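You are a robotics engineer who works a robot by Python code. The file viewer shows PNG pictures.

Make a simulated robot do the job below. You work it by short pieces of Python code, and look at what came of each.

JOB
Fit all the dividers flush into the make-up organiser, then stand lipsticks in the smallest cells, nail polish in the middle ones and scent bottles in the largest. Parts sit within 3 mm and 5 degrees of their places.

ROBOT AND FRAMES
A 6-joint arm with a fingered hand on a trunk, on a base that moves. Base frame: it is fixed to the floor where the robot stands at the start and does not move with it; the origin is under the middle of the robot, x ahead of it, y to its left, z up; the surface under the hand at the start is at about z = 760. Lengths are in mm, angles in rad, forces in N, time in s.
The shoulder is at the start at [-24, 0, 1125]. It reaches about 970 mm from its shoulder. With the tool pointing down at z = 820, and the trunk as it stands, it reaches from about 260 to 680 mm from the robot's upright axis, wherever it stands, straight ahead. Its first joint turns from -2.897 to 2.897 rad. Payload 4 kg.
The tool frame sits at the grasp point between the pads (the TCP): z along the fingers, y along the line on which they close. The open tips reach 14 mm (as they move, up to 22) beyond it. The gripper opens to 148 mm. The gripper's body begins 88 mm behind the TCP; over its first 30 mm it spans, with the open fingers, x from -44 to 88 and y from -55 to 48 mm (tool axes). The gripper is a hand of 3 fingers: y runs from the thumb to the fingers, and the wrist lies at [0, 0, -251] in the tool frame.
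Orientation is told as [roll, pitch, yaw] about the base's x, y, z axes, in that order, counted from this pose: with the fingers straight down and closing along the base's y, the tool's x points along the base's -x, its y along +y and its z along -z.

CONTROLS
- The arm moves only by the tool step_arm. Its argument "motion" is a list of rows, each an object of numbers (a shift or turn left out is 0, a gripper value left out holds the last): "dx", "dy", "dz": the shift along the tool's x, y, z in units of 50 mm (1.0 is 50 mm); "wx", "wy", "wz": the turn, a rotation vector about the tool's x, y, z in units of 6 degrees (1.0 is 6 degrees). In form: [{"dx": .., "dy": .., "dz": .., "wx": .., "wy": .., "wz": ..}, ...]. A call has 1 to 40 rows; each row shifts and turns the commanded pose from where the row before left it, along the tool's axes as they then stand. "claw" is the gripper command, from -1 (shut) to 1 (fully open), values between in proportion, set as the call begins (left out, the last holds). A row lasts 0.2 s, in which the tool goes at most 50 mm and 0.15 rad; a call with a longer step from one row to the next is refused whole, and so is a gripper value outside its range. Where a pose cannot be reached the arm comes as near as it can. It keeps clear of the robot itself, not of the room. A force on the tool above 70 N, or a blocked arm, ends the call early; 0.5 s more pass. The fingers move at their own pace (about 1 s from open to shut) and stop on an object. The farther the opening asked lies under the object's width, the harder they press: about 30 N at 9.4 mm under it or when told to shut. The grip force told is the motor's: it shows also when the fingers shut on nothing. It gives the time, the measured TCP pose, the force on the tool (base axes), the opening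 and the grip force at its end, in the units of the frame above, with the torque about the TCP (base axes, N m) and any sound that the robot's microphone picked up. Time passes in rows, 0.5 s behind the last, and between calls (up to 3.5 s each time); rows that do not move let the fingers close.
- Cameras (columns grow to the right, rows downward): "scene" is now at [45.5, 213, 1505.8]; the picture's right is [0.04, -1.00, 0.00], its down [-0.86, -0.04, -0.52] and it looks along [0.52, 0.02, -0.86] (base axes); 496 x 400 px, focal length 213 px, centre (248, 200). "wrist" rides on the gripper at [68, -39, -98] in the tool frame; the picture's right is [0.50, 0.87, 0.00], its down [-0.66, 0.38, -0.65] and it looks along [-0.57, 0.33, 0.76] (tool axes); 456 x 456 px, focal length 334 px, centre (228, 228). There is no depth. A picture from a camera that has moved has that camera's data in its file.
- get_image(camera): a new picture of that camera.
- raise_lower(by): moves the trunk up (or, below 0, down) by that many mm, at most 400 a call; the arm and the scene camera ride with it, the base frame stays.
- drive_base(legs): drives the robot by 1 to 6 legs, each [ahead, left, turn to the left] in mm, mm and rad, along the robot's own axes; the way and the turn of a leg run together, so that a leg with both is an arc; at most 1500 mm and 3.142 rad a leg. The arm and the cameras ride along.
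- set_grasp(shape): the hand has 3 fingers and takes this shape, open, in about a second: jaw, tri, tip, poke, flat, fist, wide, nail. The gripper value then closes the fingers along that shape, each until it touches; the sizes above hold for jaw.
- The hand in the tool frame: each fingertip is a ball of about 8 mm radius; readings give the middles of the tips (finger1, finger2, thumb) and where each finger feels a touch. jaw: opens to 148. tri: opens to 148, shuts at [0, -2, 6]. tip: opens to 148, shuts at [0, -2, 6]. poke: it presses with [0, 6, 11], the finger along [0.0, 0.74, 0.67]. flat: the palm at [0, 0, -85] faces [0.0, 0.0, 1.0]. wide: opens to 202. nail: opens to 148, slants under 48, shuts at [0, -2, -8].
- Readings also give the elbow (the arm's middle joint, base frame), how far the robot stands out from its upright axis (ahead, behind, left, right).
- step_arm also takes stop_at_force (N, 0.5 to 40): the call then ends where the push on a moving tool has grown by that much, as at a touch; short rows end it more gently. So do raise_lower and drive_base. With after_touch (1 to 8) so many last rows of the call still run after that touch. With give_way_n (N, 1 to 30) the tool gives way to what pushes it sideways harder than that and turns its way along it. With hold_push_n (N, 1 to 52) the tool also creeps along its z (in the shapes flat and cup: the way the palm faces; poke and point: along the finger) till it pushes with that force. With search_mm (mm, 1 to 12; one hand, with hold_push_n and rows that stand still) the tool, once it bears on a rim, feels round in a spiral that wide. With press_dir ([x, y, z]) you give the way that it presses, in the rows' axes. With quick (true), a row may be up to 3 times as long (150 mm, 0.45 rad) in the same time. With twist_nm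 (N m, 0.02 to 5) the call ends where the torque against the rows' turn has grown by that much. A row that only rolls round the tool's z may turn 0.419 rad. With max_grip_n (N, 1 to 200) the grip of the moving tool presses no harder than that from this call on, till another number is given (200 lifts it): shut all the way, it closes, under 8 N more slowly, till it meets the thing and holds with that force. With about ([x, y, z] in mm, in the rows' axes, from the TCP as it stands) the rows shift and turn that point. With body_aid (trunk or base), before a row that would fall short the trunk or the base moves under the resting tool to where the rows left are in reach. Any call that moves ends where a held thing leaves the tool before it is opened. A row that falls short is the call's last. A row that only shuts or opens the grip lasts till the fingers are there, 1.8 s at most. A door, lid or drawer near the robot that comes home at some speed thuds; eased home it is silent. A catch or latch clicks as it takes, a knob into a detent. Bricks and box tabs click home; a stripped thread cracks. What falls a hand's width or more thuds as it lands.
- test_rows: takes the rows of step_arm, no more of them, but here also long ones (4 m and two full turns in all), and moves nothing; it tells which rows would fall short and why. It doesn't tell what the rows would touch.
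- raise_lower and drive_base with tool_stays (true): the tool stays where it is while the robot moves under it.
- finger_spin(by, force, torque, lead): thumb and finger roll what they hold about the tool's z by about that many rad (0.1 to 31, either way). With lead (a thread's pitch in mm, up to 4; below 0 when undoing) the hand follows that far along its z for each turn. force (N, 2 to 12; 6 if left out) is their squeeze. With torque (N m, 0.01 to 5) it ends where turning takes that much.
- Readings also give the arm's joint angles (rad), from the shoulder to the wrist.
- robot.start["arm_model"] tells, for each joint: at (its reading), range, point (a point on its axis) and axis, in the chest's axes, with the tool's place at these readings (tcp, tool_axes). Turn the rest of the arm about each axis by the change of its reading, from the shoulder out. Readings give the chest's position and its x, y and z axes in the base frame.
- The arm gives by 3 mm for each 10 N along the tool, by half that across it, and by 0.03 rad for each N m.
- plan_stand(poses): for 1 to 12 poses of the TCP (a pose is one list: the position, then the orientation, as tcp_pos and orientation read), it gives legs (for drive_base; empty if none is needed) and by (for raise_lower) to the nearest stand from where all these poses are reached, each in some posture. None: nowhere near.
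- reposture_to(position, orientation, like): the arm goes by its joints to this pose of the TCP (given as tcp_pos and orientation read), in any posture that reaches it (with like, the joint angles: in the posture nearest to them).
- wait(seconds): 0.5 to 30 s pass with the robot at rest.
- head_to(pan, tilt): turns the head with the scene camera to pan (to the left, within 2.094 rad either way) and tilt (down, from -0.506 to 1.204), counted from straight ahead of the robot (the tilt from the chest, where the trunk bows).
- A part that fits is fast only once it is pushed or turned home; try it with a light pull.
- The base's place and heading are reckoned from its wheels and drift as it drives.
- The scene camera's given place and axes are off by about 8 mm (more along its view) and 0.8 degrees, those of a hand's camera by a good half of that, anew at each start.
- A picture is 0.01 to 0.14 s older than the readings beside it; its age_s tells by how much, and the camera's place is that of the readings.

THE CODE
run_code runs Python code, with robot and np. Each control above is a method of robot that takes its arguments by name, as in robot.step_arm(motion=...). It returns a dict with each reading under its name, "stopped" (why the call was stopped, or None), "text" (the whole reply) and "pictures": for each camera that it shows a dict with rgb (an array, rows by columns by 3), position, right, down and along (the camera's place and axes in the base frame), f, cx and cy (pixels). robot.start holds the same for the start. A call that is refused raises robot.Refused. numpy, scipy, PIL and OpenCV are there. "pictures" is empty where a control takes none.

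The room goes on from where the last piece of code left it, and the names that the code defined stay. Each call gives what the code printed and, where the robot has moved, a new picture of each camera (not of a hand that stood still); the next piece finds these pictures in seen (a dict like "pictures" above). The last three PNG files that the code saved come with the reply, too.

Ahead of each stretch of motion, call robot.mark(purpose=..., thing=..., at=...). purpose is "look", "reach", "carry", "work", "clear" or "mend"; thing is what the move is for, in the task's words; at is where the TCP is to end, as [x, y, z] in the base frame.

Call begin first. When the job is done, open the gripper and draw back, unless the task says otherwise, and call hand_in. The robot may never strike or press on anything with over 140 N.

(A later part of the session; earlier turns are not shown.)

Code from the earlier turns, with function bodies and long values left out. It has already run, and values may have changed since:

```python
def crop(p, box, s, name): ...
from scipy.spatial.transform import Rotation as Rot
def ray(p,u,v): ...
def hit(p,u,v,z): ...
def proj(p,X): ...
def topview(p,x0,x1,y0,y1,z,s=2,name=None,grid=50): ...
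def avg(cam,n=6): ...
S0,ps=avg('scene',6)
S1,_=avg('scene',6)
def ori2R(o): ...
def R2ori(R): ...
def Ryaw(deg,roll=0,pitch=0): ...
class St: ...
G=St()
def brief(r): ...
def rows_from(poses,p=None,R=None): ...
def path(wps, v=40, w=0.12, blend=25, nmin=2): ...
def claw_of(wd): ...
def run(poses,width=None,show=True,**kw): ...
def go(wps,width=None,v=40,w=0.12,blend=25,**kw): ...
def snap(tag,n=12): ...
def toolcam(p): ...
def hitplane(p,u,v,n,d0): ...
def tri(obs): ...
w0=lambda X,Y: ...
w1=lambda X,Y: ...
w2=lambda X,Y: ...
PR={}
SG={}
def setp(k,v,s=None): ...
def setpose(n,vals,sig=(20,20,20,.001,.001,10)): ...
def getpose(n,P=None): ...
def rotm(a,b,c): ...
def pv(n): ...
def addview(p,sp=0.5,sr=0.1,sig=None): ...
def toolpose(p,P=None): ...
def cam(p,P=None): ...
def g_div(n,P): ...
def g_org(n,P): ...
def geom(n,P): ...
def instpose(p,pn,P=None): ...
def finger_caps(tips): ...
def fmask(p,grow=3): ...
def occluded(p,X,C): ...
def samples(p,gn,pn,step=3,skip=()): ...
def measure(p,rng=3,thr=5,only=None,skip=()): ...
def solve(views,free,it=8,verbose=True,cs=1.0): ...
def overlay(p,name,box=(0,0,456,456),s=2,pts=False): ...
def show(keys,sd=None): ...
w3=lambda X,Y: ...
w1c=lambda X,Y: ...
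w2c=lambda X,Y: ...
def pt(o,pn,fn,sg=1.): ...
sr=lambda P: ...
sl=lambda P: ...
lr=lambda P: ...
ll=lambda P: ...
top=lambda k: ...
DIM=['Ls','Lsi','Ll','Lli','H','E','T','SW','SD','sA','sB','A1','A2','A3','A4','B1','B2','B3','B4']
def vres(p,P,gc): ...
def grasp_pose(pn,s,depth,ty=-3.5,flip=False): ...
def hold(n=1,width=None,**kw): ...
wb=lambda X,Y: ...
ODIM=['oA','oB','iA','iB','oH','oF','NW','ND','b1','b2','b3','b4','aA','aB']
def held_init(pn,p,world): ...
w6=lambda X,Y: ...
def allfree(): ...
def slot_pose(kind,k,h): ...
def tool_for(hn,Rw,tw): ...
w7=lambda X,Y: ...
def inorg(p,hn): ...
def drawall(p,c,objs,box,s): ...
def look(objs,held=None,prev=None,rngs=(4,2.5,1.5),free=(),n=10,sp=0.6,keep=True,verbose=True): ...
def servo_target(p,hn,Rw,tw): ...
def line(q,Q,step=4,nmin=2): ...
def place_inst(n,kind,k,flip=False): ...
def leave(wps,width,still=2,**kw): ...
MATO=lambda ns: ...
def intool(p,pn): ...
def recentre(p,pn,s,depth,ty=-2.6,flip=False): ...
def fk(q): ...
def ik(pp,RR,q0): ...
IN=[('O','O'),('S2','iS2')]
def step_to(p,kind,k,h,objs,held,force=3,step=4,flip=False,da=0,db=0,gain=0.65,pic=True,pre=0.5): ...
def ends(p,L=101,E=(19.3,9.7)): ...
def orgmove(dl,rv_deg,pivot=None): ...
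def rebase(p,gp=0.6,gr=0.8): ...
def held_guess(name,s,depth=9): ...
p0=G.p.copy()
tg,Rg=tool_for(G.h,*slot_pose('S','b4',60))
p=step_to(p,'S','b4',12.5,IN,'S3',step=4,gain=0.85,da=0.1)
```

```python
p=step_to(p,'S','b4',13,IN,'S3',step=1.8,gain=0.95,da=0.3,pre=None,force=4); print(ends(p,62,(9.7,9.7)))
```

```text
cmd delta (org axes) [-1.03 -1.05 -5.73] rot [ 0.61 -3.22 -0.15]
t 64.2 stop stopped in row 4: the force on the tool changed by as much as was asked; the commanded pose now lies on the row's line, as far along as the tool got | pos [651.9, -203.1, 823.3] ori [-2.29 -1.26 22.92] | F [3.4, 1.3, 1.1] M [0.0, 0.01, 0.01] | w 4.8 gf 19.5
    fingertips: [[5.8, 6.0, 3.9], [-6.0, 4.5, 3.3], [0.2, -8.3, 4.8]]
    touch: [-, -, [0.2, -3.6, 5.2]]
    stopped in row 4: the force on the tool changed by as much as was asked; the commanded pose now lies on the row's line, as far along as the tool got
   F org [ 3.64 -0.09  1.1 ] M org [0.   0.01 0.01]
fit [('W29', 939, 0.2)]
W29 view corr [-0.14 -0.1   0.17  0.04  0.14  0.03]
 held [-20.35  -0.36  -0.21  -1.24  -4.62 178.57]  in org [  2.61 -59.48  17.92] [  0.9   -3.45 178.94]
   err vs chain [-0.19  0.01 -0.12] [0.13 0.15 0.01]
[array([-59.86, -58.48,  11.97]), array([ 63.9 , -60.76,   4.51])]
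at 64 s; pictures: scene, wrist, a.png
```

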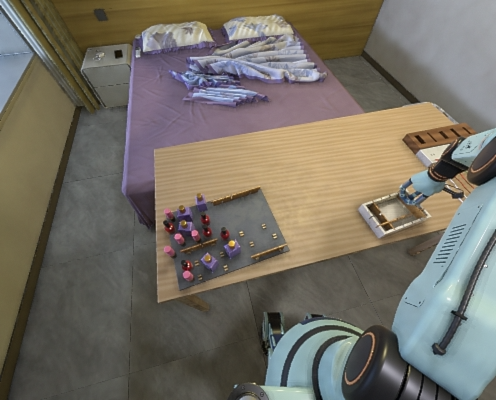

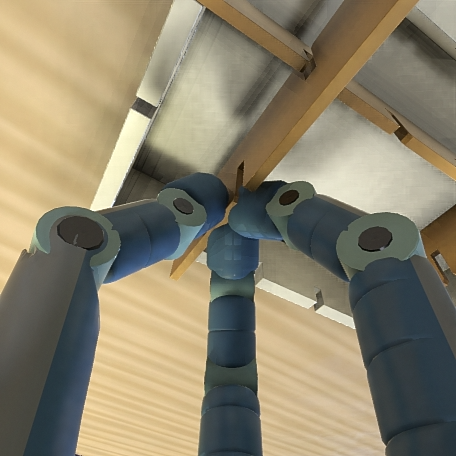

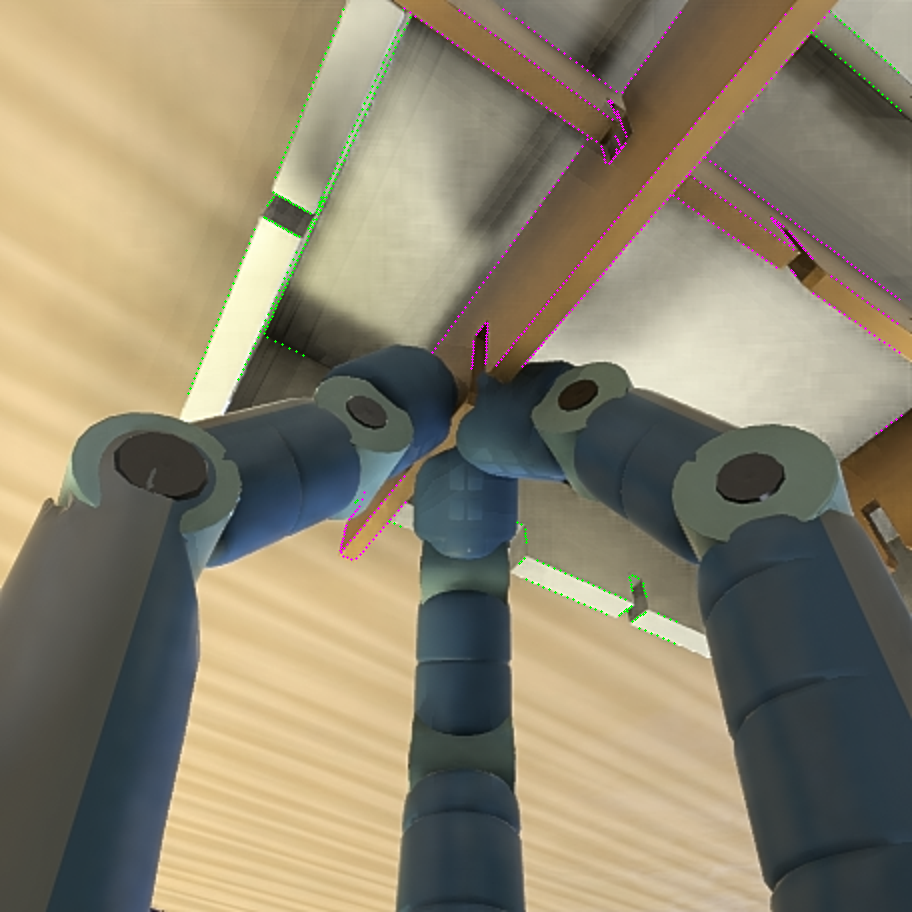

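```python
def refit(p,rngs=(6,4,3,2,1.5,1.5),free=()):
    hn=[pn for gn,pn in p['objs'] if pn.startswith('h')]
    for h in hn:
        for k in('x','y','z'): SG[h+'.'+k]=5
        for k in('rx','ry','rz'): SG[h+'.'+k]=10
    for rng in rngs:
        measure(p,rng); sd=solve([p],['v'+p['tag']]+hn+list(free),verbose=False,cs=1 if rng<3 else 2)
    for (gn,pn),m in p['meas'].items():
        q=dict(p,meas={(gn,pn):m},pts=[]); rr=vres(q,PR,{}); print('  ',pn,len(rr),np.percentile(np.abs(rr)*.7,[50,75,90]))
    if hn: print(pv(hn[0]),[round(float(sd[hn[0]+'.'+k]),2) for k in('x','y','z','rx','ry','rz')],inorg(p,hn[0]))
for t in ('W27','W28','W29'):
    refit(G.views[t])
print(ends(p,57.9,(35.7,35.7)))
overlay(p,'a.png',(190,0,440,210),5); crop(p,(190,0,440,210),5,'b.png')
Sx,_=avg('scene',4); crop(Sx,(350,165,450,245),11,'c.png')
```

```text
O 378 [0.2  0.35 0.59]
   iS2 16 [0.05 0.06 0.1 ]
   iA 282 [0.19 0.35 0.43]
   h27 326 [0.13 0.2  0.3 ]
[-22.35  -1.37  -0.7   -2.32   0.66 179.42] [0.11, 0.09, 0.23, 0.08, 0.24, 0.09] (array([ -0.93, -59.77,  37.47]), array([   0.09,    0.36, -179.99]))
   O 357 [0.23 0.44 0.71]
   iS2 7 [0.18 0.19 0.2 ]
   iA 267 [0.25 0.36 0.49]
   h28 322 [0.14 0.26 0.36]
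[-22.07  -1.63   1.08  -1.85  -3.23 179.8 ] [0.11, 0.11, 0.26, 0.1, 0.26, 0.11] (array([  1.27, -59.09,  20.44]), array([   0.54,   -3.65, -179.77]))
   O 352 [0.21 0.39 0.66]
   iS2 6 [0.22 0.24 0.24]
   iA 259 [0.23 0.37 0.46]
   h29 323 [0.13 0.24 0.33]
[-21.56  -1.33   2.11  -1.81  -5.58 178.95] [0.1, 0.11, 0.26, 0.11, 0.25, 0.11] (array([  1.36, -60.37,  20.25]), array([  0.33,  -4.42, 179.29]))
[array([-59.12, -59.83, -10.88]), array([ 56.33, -61.26, -19.8 ])]
at 64 s; pictures: a.png, b.png, c.png
```

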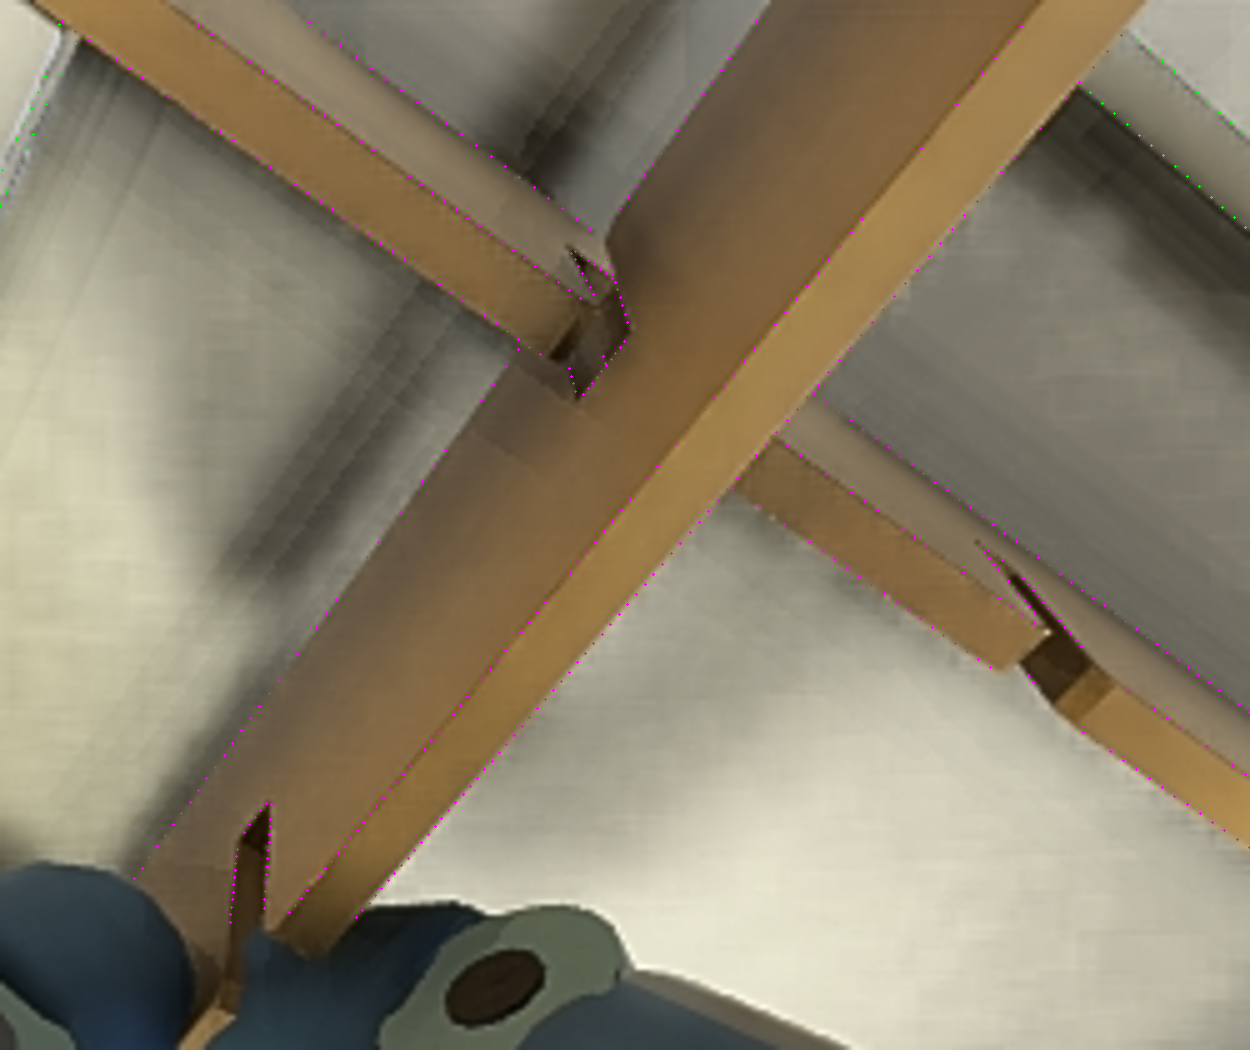

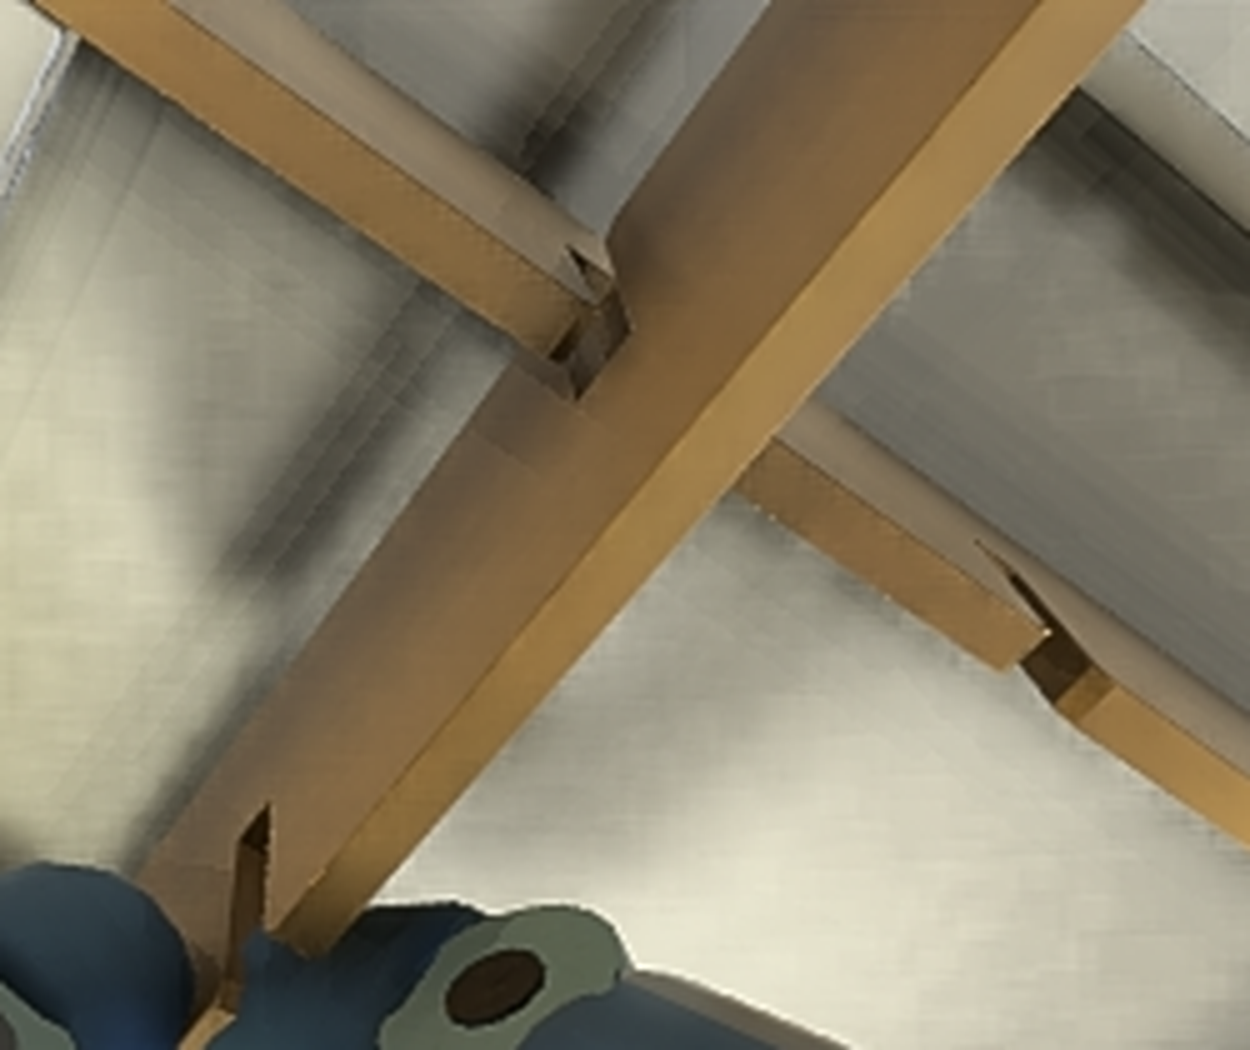

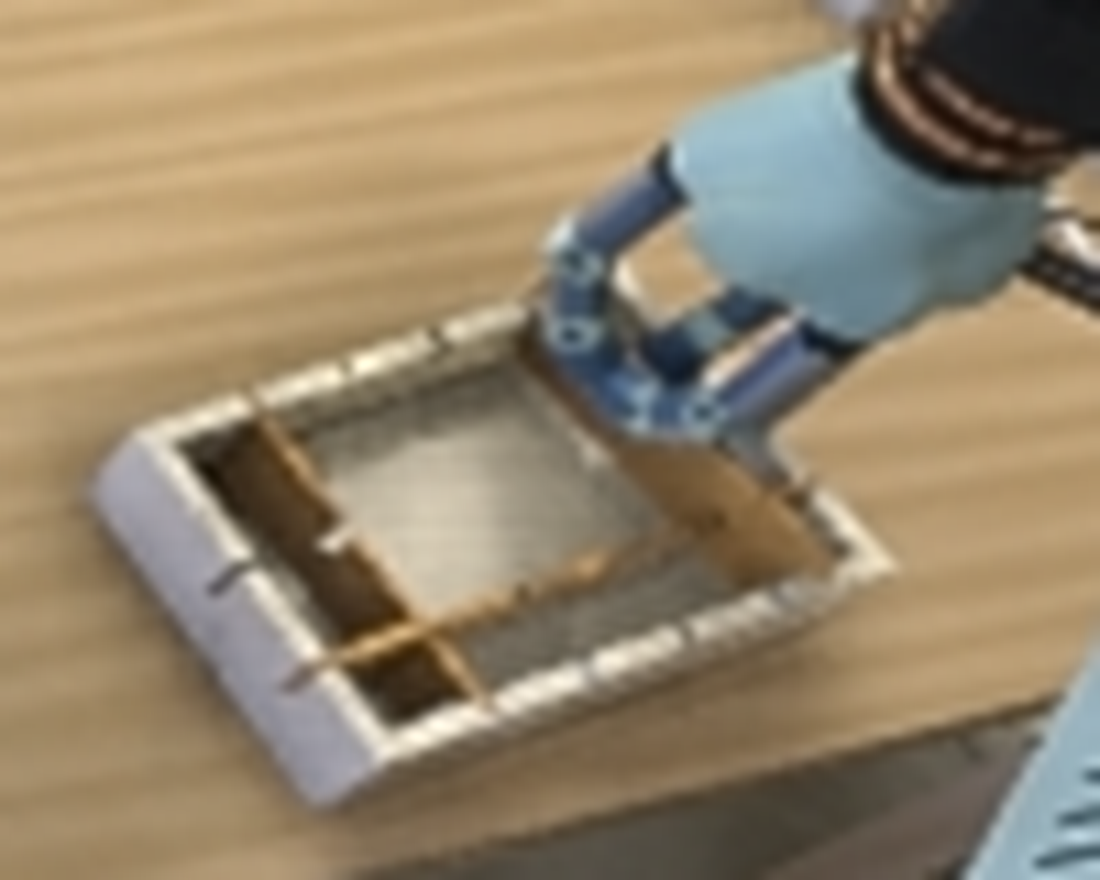

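```python
_look0=look
def look(objs,held=None,rngs=None,**kw):
    return _look0(objs,held,rngs=((6,4,3,2,1.5,1.5) if held else (4,2.5,1.5,1.5)),**kw)
robot.mark(purpose='mend',thing='short divider (corner caught on the notch floor)',at=(G.p+[0,0,7]).round().tolist())
p=step_to(p,'S','b4',26,IN,'S3',step=2,gain=1.0,da=0.6,pre=None,force=6); print(ends(p,57.9,(35.7,35.7)))
```

```text
cmd delta (org axes) [-0.71  0.64  7.42] rot [ 0.31 -4.42  0.7 ]
t 65.4 stop None | pos [649.1, -202.0, 831.2] ori [-1.72 -6.36 23.38] | F [0.1, 0.3, 0.2] M [0.01, 0.04, 0.03] | w 4.8 gf 20.2
    fingertips: [[5.8, 6.0, 3.9], [-4.7, 5.5, 3.8], [0.2, -8.3, 4.8]]
    touch: [-, -, [-0.3, -3.8, 5.9]]
   F org [0.21 0.24 0.2 ] M org [0.02 0.03 0.03]
fit [('W30', 944, 0.18)]
fit [('W30', 944, 0.18)]
W30 view corr [ 0.22 -0.16 -0.05  0.04  0.06  0.  ]
 held [-21.79  -1.66   1.77  -1.72  -5.05 179.94]  in org [ -1.35 -58.99  25.21] [  -0.11    1.29 -179.27]
   err vs chain [-1.96  1.26 -0.24] [ 0.44 -0.64 -0.25]
[array([-58.43, -59.64, -11.78]), array([ 57.33, -58.17,  -9.17])]
at 65 s; pictures: scene, wrist, a.png
```

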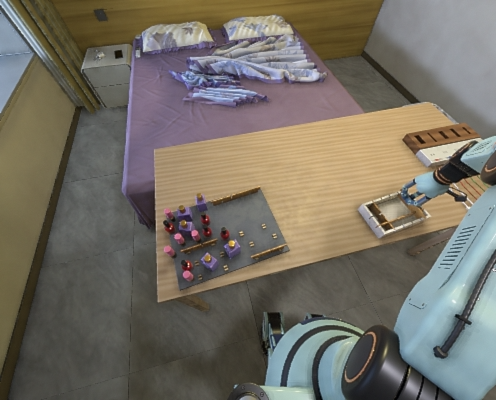

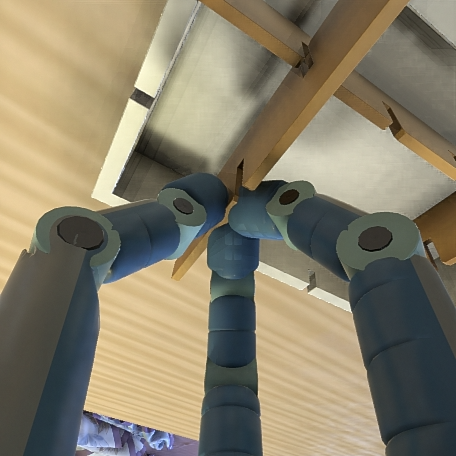

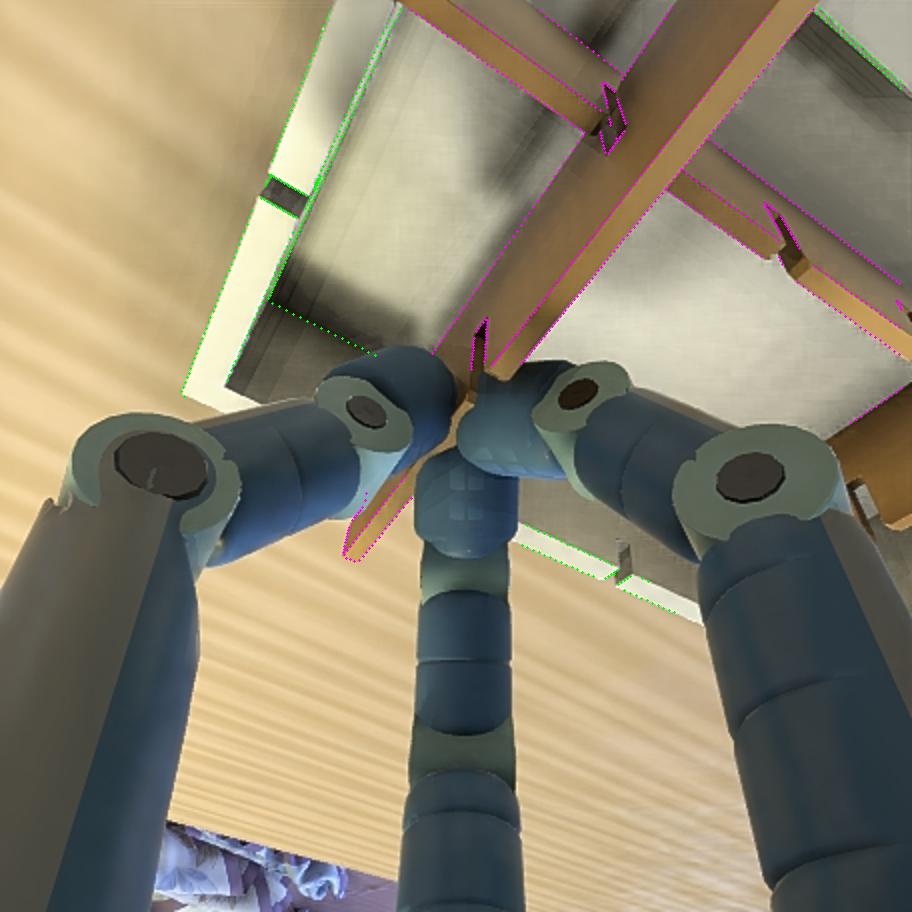

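```python
robot.mark(purpose='carry',thing='short divider (one slot up, one down)',at=[651,-203,805])
p=step_to(p,'S','b4',13,IN,'S3',step=3,gain=0.75,da=0.2,force=4,pre=0.0); print(ends(p,62,(9.7,9.7)),ends(p,57.9,(35.7,35.7)))
```

```text
cmd delta (org axes) [  1.19  -0.97 -12.71] rot [-0.09  0.97 -0.55]
t 66.8 stop stopped in row 4: the force on the tool changed by as much as was asked; the commanded pose now lies on the row's line, as far along as the tool got | pos [651.9, -202.9, 827.4] ori [-1.78 -5.16 22.75] | F [-1.2, -1.2, 0.1] M [-0.01, 0.06, -0.03] | w 4.8 gf 19.4
    fingertips: [[5.8, 6.0, 3.9], [-4.7, 5.5, 3.8], [0.2, -8.3, 4.8]]
    touch: [-, -, [-1.0, -3.9, 5.0]]
    stopped in row 4: the force on the tool changed by as much as was asked; the commanded pose now lies on the row's line, as far along as the tool got
   F org [-1.57 -0.65  0.1 ] M org [ 0.01  0.06 -0.03]
fit [('W31', 927, 0.16)]
fit [('W31', 927, 0.16)]
W31 view corr [-0.76  0.2  -0.25  0.08  0.1   0.1 ]
 held [-22.05  -1.55   0.9   -1.8   -3.29 179.72]  in org [ -0.15 -59.94  20.81] [  -0.14    1.86 -179.93]
   err vs chain [-1.33  0.5  -0.9 ] [ 0.45 -0.43 -0.2 ]
[array([-61.8 , -59.98,   9.1 ]), array([ 62.13, -59.84,  13.12])] [array([-56.86, -59.91, -16.76]), array([ 58.88, -59.78, -12.99])]
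at 67 s; pictures: scene, wrist, a.png
```

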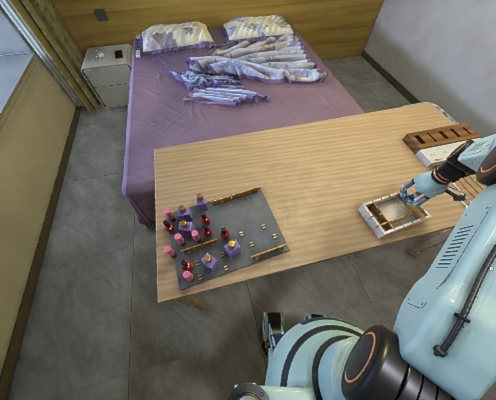

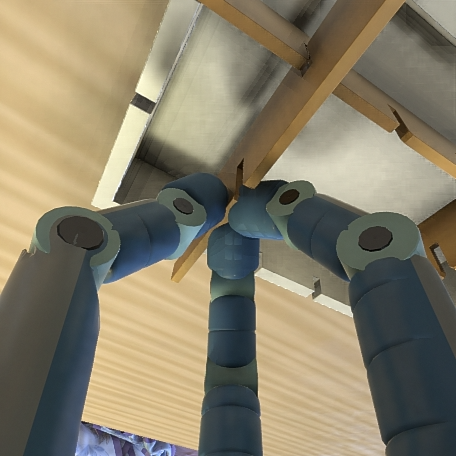

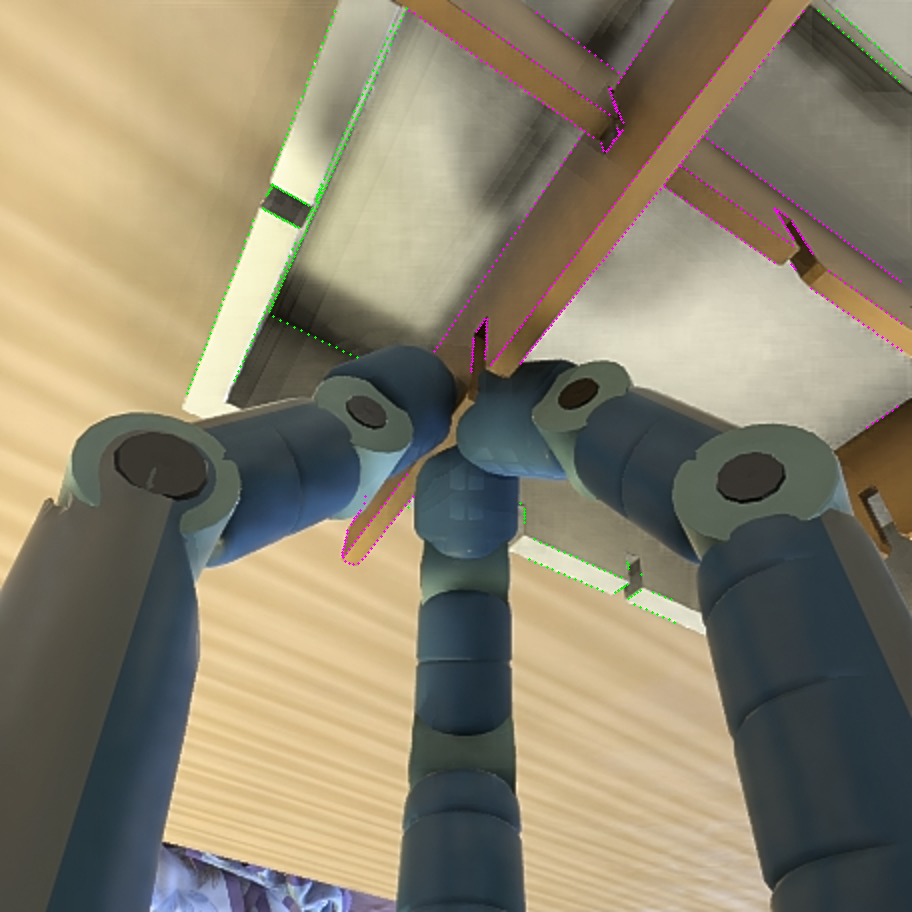

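```python
def cornerw(p,s,e): 
    Rh,th=instpose(p,G.h); return th+Rh@np.array([s,0,-e])-toolpose(p)[1]+G.p
pvt=cornerw(p,57.9,35.7)
poses=[orgmove([-1.2,0,0.3],[0,0,0]),orgmove([-1.3,0,0],[0,0.5,0],pvt),orgmove([-1.3,0,-0.5],[0,1.1,0],pvt),orgmove([-1.2,0,-2],[0,1.5,0],pvt),orgmove([-1.1,0,-4.2],[0,1.5,0],pvt)]
r=run(poses,stop_at_force=5); print(getpose('O')[0].T@np.array(r['contact_force']))
p=look(IN,'S3'); print(ends(p,62,(9.7,9.7)),ends(p,57.9,(35.7,35.7))); overlay(p,'a.png')
```

```text
t 68.1 stop None | pos [651.7, -201.4, 820.7] ori [-1.72 -3.55 22.8 ] | F [-0.7, -1.3, -0.5] M [0.0, 0.0, 0.03] | w 4.8 gf 20.0
    fingertips: [[5.8, 6.0, 3.9], [-4.7, 5.5, 3.8], [0.2, -8.3, 4.8]]
    touch: [-, -, [0.2, -4.7, 4.8]]
[-1.14 -0.94 -0.5 ]
fit [('W32', 917, 0.16)]
fit [('W32', 922, 0.17)]
W32 view corr [-0.47 -0.52 -0.35  0.06  0.05  0.05]
 held [-22.09  -1.5    0.81  -1.72  -2.78 179.52]  in org [  0.4  -59.89  14.96] [ -0.08   0.78 179.9 ]
[array([-61.46, -59.77,   4.42]), array([ 62.52, -59.98,   6.11])] [array([-57.01, -59.74, -21.53]), array([ 58.78, -59.94, -19.94])]
at 68 s; pictures: scene, wrist, a.png
```

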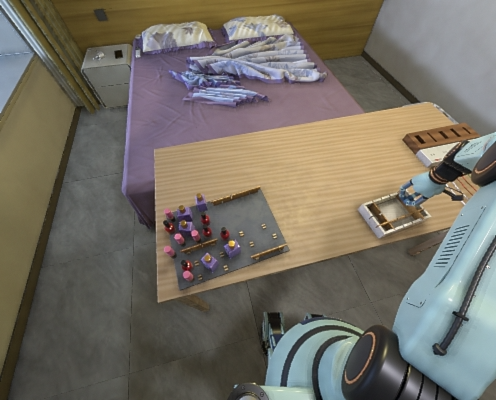

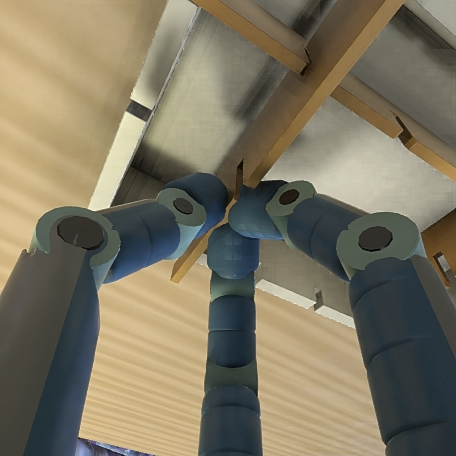

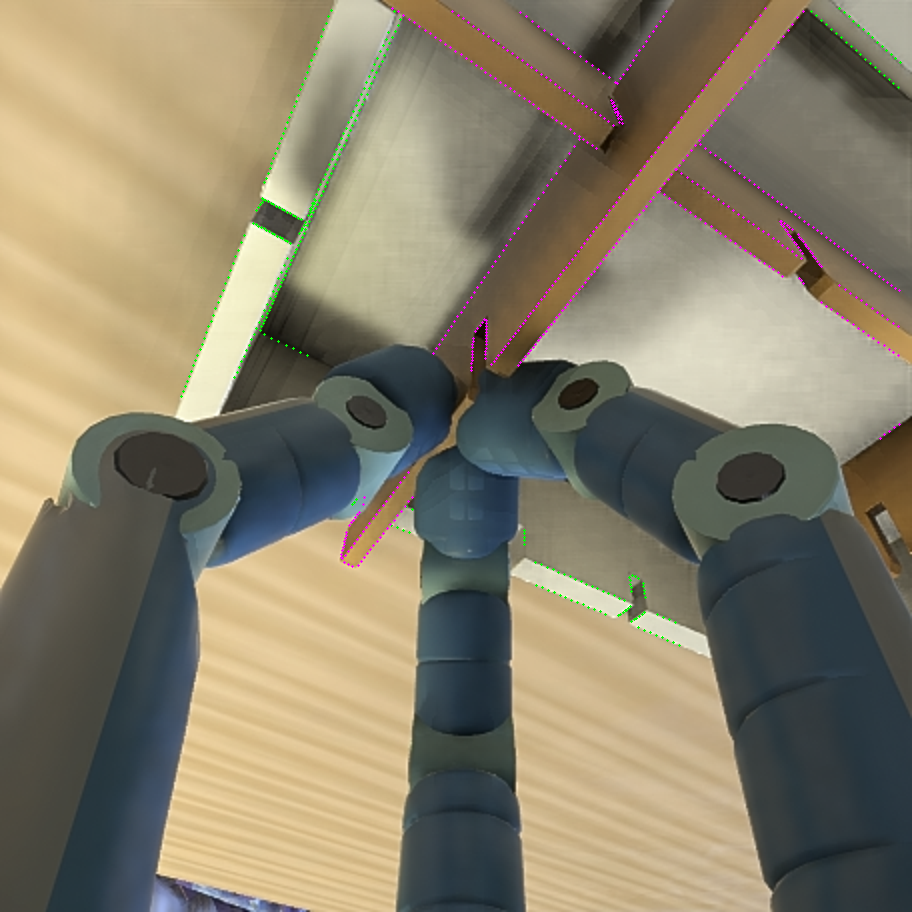

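```python
p=step_to(p,'S','b4',-2,IN,'S3',step=3.5,gain=0.7,da=-0.2,force=6,pre=None); print(ends(p,62,(9.7,9.7)))
```

```text
cmd delta (org axes) [ -0.42  -0.05 -17.27] rot [-0.06  0.55  0.07]
t 69.6 stop stopped in row 5: the force on the tool changed by as much as was asked; the commanded pose now lies on the row's line, as far along as the tool got | pos [650.4, -202.3, 810.7] ori [-1.66 -3.72 22.92] | F [-0.8, -0.1, -0.1] M [-0.02, -0.02, -0.01] | w 4.8 gf 20.3
    fingertips: [[5.8, 6.0, 3.9], [-4.7, 5.5, 3.8], [0.2, -8.3, 4.8]]
    touch: [-, -, [-0.1, -3.3, 4.6]]
    stopped in row 5: the force on the tool changed by as much as was asked; the commanded pose now lies on the row's line, as far along as the tool got
   F org [-0.78  0.21 -0.1 ] M org [-0.03 -0.01 -0.01]
fit [('W33', 979, 0.14)]
fit [('W33', 979, 0.14)]
W33 view corr [-0.22 -0.09  0.3  -0.02  0.28 -0.04]
 held [-22.48  -1.85   1.02  -1.9   -1.62 179.69]  in org [ -0.97 -59.9    6.1 ] [  -0.32    1.81 -179.94]
   err vs chain [-0.53 -0.3   0.33] [ 0.06  0.3  -0.12]
[array([-62.63, -59.91,  -5.55]), array([ 61.31, -59.78,  -1.64])]
at 70 s; pictures: scene, wrist, a.png
```

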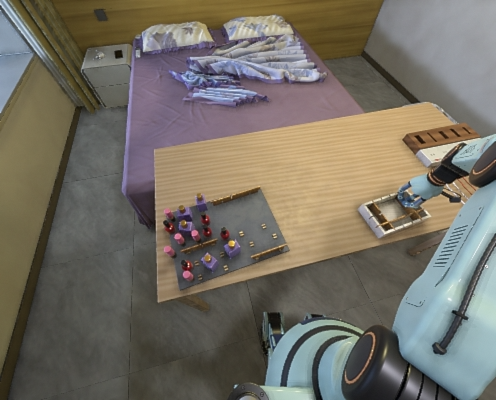

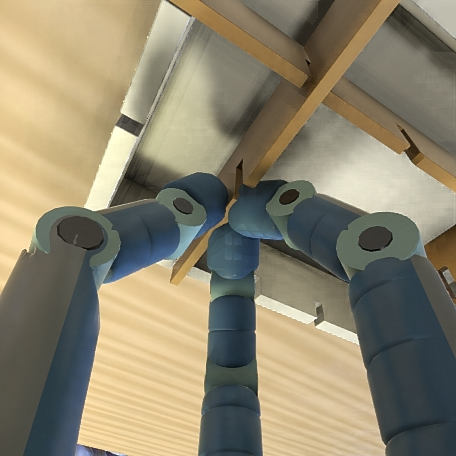

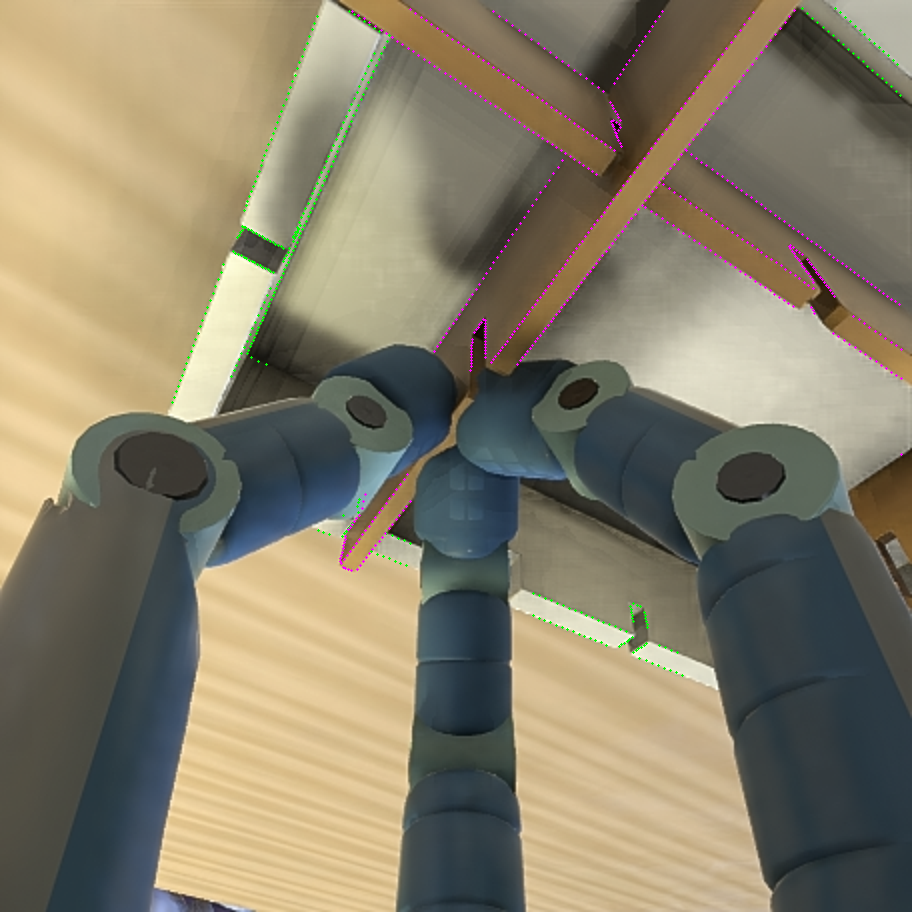

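```python
def gfit(views,extra=(),it=3):
    hs=sorted({pn for v in views for gn,pn in v['objs'] if pn!='O'})
    return solve(views,['cam','O']+['v'+v['tag'] for v in views]+hs+DIM+ODIM+list(extra),it=it,verbose=False)
import time; t0=time.time()
sub=[G.views[t] for t in ('W3','W4','W6','W7','W10','W11','W13','W14','W15','W21','W22','W26','W27','W32','W33')]
for i in range(2):
    sd=gfit(sub,it=2)
    for v in sub[-5:]: measure(v,1.5)
print(time.time()-t0)
show(DIM+ODIM); print(pv('cam'),pv('O'),pv('iA'),pv('iS2'))
for v in sub: print(v['tag'],pv('v'+v['tag']))
refit(p,(2,1.5,1.5)); print(ends(p,62,(9.7,9.7)))
overlay(p,'a.png',(145,235,225,300),14); crop(p,(145,235,225,300),14,'b.png')
```

```text
15.025665521621704
{'Ls': 131.63, 'Lsi': 115.61, 'Ll': 210.8, 'Lli': 194.78, 'H': 35.66, 'E': 9.16, 'T': 3.83, 'SW': 4.8, 'SD': 18.16, 'sA': 30.48, 'sB': -8.49, 'A1': 60.01, 'A2': 20.0, 'A3': -19.99, 'A4': -60.04, 'B1': 60.0, 'B2': 20.02, 'B3': -20.02, 'B4': -60.0, 'ES1': 9.7, 'ES2': 9.56, 'ES3': 9.59, 'ES4': 9.7, 'EA': 9.57, 'EB': 19.55, 'ES1p': 9.7, 'ES2p': 9.87, 'ES3p': 9.71, 'ES4p': 9.7, 'EAp': 19.0, 'EBp': 10.0, 'oA': 132.85, 'oB': 211.83, 'iA': 117.24, 'iB': 196.26, 'oH': 41.67, 'oF': 35.88, 'NW': 4.84, 'ND': 12.0, 'b1': 60.06, 'b2': 19.94, 'b3': -20.09, 'b4': -60.04, 'aA': -30.46, 'aB': 8.44, 'NC': 0.0, 'Db1': 10.12, 'Db2': 10.29, 'Db3': 10.3, 'Db4': 10.28, 'DaA': 20.22, 'DaB': 19.99, 'DaAr': 10.18, 'DaBr': 10.03}
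[-0.98 -0.31  3.65  0.18  0.31 -0.14] [ 608.39 -157.38  804.73    0.      0.     22.58] [-30.26   0.19  -0.17   0.09   0.1   89.95] [  0.24  59.86   0.24  -0.05   0.15 180.01]
W3 [ 0.25 -0.23 -0.63 -0.01 -0.04 -0.09]
W4 [-0.25 -0.22  0.49 -0.03  0.02 -0.02]
W6 [ 0.12 -0.73  0.08 -0.05  0.03  0.01]
W7 [ 0.02  0.26  0.29 -0.02 -0.04  0.06]
W10 [ 0.14  0.49  0.06 -0.01 -0.01  0.02]
W11 [ 0.21  0.12 -0.27  0.07 -0.05  0.05]
W13 [ 0.02  0.64  0.22 -0.05 -0.02  0.08]
W14 [ 0.65 -0.03 -0.32  0.07  0.1   0.01]
W15 [ 0.11  0.79  0.73  0.02  0.1  -0.03]
W21 [-0.47 -0.04  0.04  0.01 -0.12  0.02]
W22 [-0.39  0.06 -0.25  0.03 -0.05  0.04]
W26 [-0.13 -0.56 -0.62 -0.04 -0.1  -0.07]
W27 [-0.04  0.02 -0.19  0.03 -0.05 -0.05]
W32 [-0.27 -0.3  -0.19  0.04  0.    0.05]
W33 [-0.02  0.12  0.46 -0.04  0.24 -0.05]
   O 373 [0.2  0.33 0.5 ]
   iA 296 [0.1  0.21 0.33]
   h33 313 [0.09 0.18 0.25]
[-22.43  -2.18   1.24  -1.89  -1.65 179.89] [0.11, 0.1, 0.25, 0.1, 0.24, 0.1] (array([ -1.17, -60.03,   6.41]), array([  -0.27,    1.8 , -179.95]))
[array([-62.84, -60.04,  -5.23]), array([ 61.1 , -59.93,  -1.34])]
at 70 s; pictures: a.png, b.png
```

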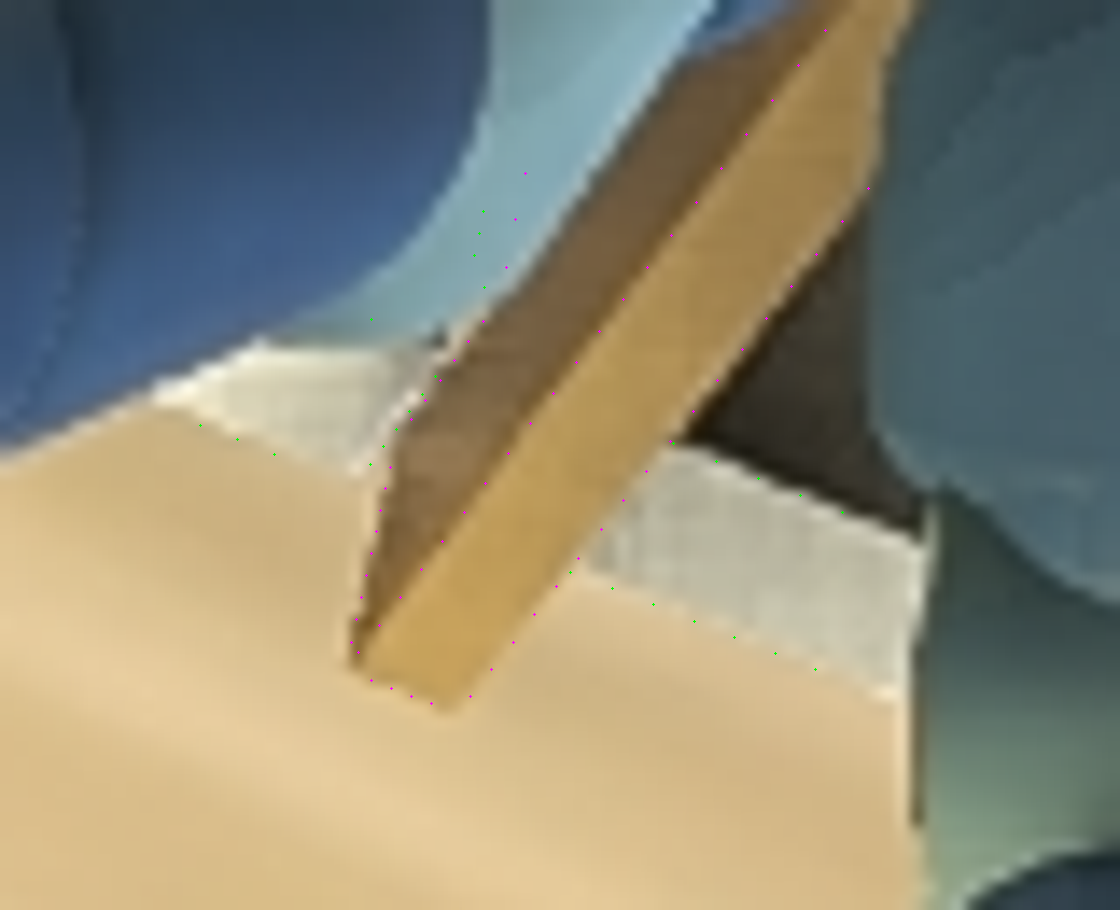

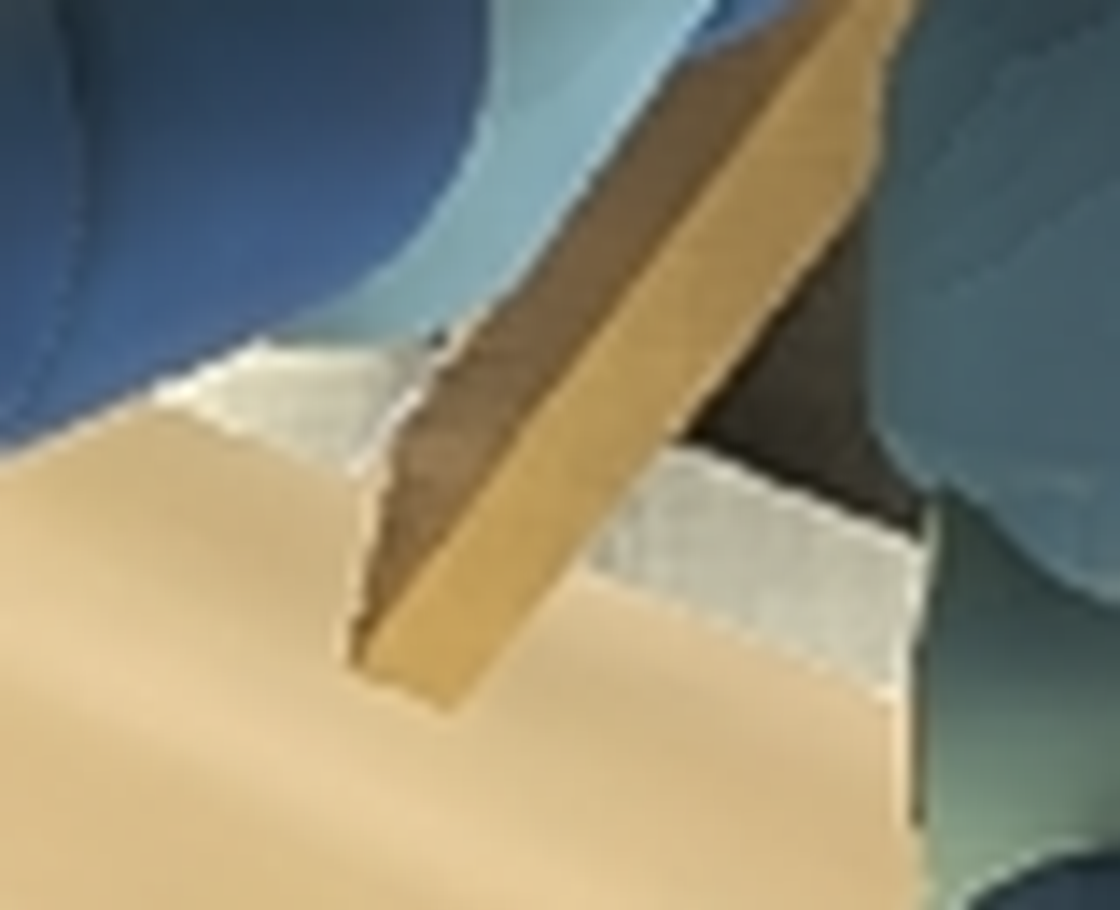

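```python
pvt=cornerw(p,62,9.7)
poses=[orgmove([0.4,0.3,0.2],[0,0,0.2]),orgmove([0.5,0.35,0],[0,0.5,0.1],pvt),orgmove([0.6,0.35,0],[0,1.1,0.1],pvt),orgmove([0.6,0.3,-0.5],[0,1.7,0.1],pvt),orgmove([0.6,0.2,-3],[0,1.8,0.1],pvt),orgmove([0.6,0.2,-6],[0,1.8,0.1],pvt)]
r=run(poses,stop_at_force=7); print(getpose('O')[0].T@np.array(r['contact_force']))
p=look(IN,'S3'); print(ends(p,62,(9.7,9.7))); overlay(p,'a.png')
```

```text
t 71.0 stop None | pos [651.8, -201.7, 805.5] ori [-1.89 -1.66 23.32] | F [-0.4, -1.3, 3.1] M [0.0, 0.02, 0.01] | w 4.8 gf 19.8
    fingertips: [[5.8, 6.0, 3.9], [-4.7, 5.5, 3.8], [0.2, -8.3, 4.8]]
    touch: [-, -, [-0.9, -3.9, 4.9]]
[-0.87 -1.05  3.1 ]
fit [('W34', 997, 0.16)]
fit [('W34', 997, 0.16)]
W34 view corr [ 0.15  0.34 -0.08  0.01 -0.03 -0.05]
 held [-22.45  -2.12   1.8   -1.99  -2.27 179.53]  in org [  0.   -60.03   0.79] [  -0.12   -0.51 -179.86]
[array([-62.08, -60.17,  -8.36]), array([ 61.91, -59.85,  -9.45])]
at 71 s; pictures: scene, wrist, a.png
```

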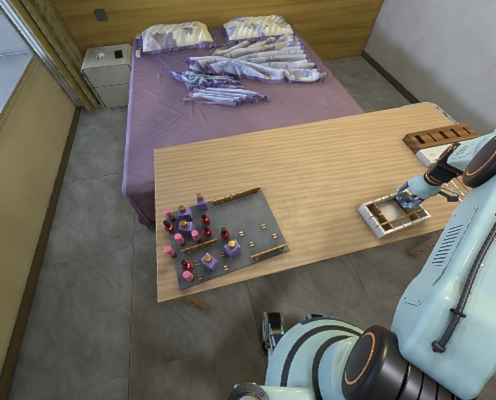

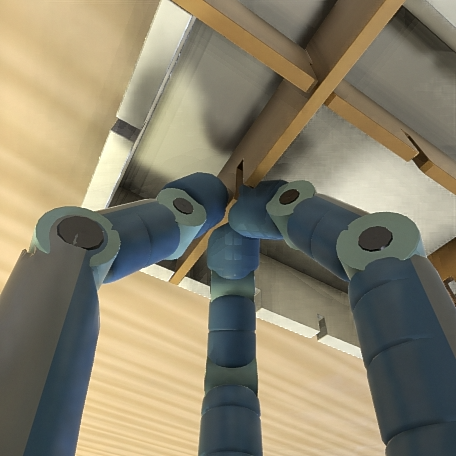

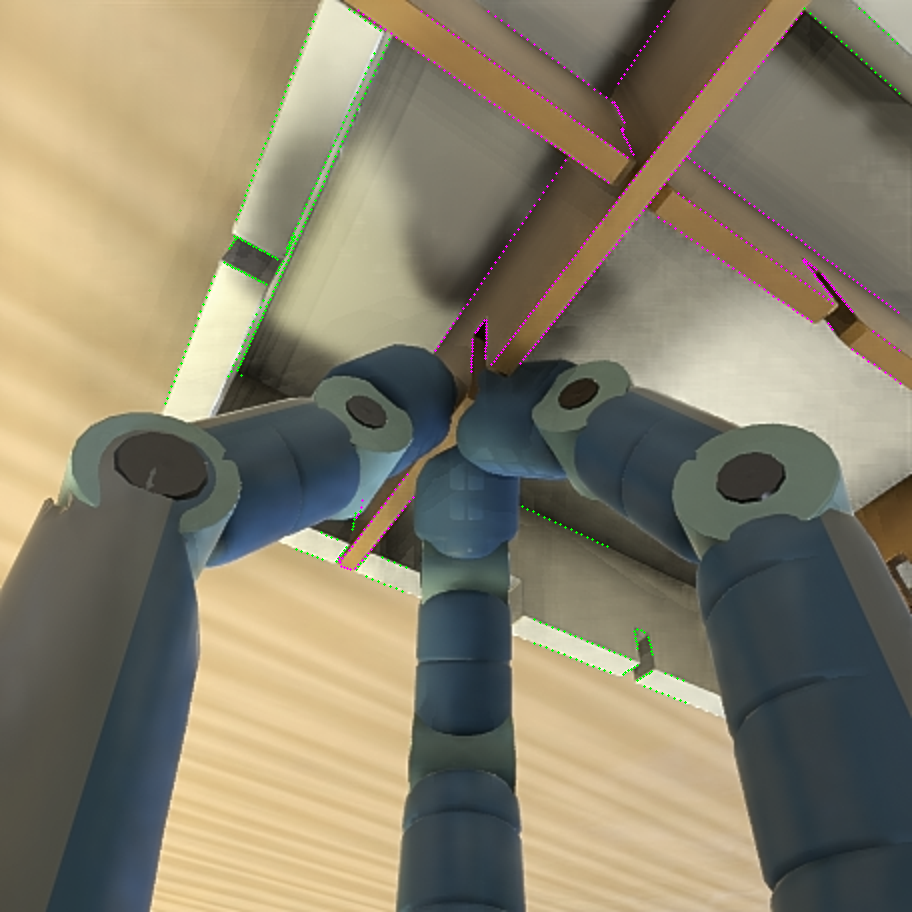

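```python
place_inst('S3','S','b4'); IN.append(('S3','iS3'))
robot.mark(purpose='clear',thing='short divider',at=(G.p+[-10,15,45]).round().tolist())
p0=G.p.copy()
leave([(p0+[0,0,25],Ryaw(22.5)),(p0+[-15,20,60],Ryaw(18))],22,still=1,blend=8)
p=look(IN,free=['iS3']); print(pv('iS3')); overlay(p,'a.png')
S3v,_=avg('scene',8)
crop(S3v,(155,180,255,290),11,'b.png'); crop(S0,(118,152,208,248),12,'c.png')
print(S3v['position'],S3v['along'],S1['position'],S1['along'])
```

```text
t 73.0 stop None | pos [636.1, -182.1, 861.2] ori [-0.57  0.17 18.33] | F [0.6, -0.1, -0.7] M [0.0, 0.01, -0.01] | w 23.7 gf 0.1
    fingertips: [[15.6, 10.5, 5.5], [-15.6, 9.2, 6.3], [0.2, -19.5, 6.0]]
fit [('W35', 1049, 0.13)]
fit [('W35', 1049, 0.13)]
W35 view corr [ 0.35  1.4   0.47 -0.05 -0.09  0.01]
[  0.1  -59.77   0.02  -1.76  -0.   179.95]
[ 200.2  386.5 1505.7] [ 0.52  0.02 -0.86] [ 199.3  385.1 1505.8] [ 0.52  0.02 -0.86]
at 73 s; pictures: scene, wrist, a.png, b.png, c.png
```

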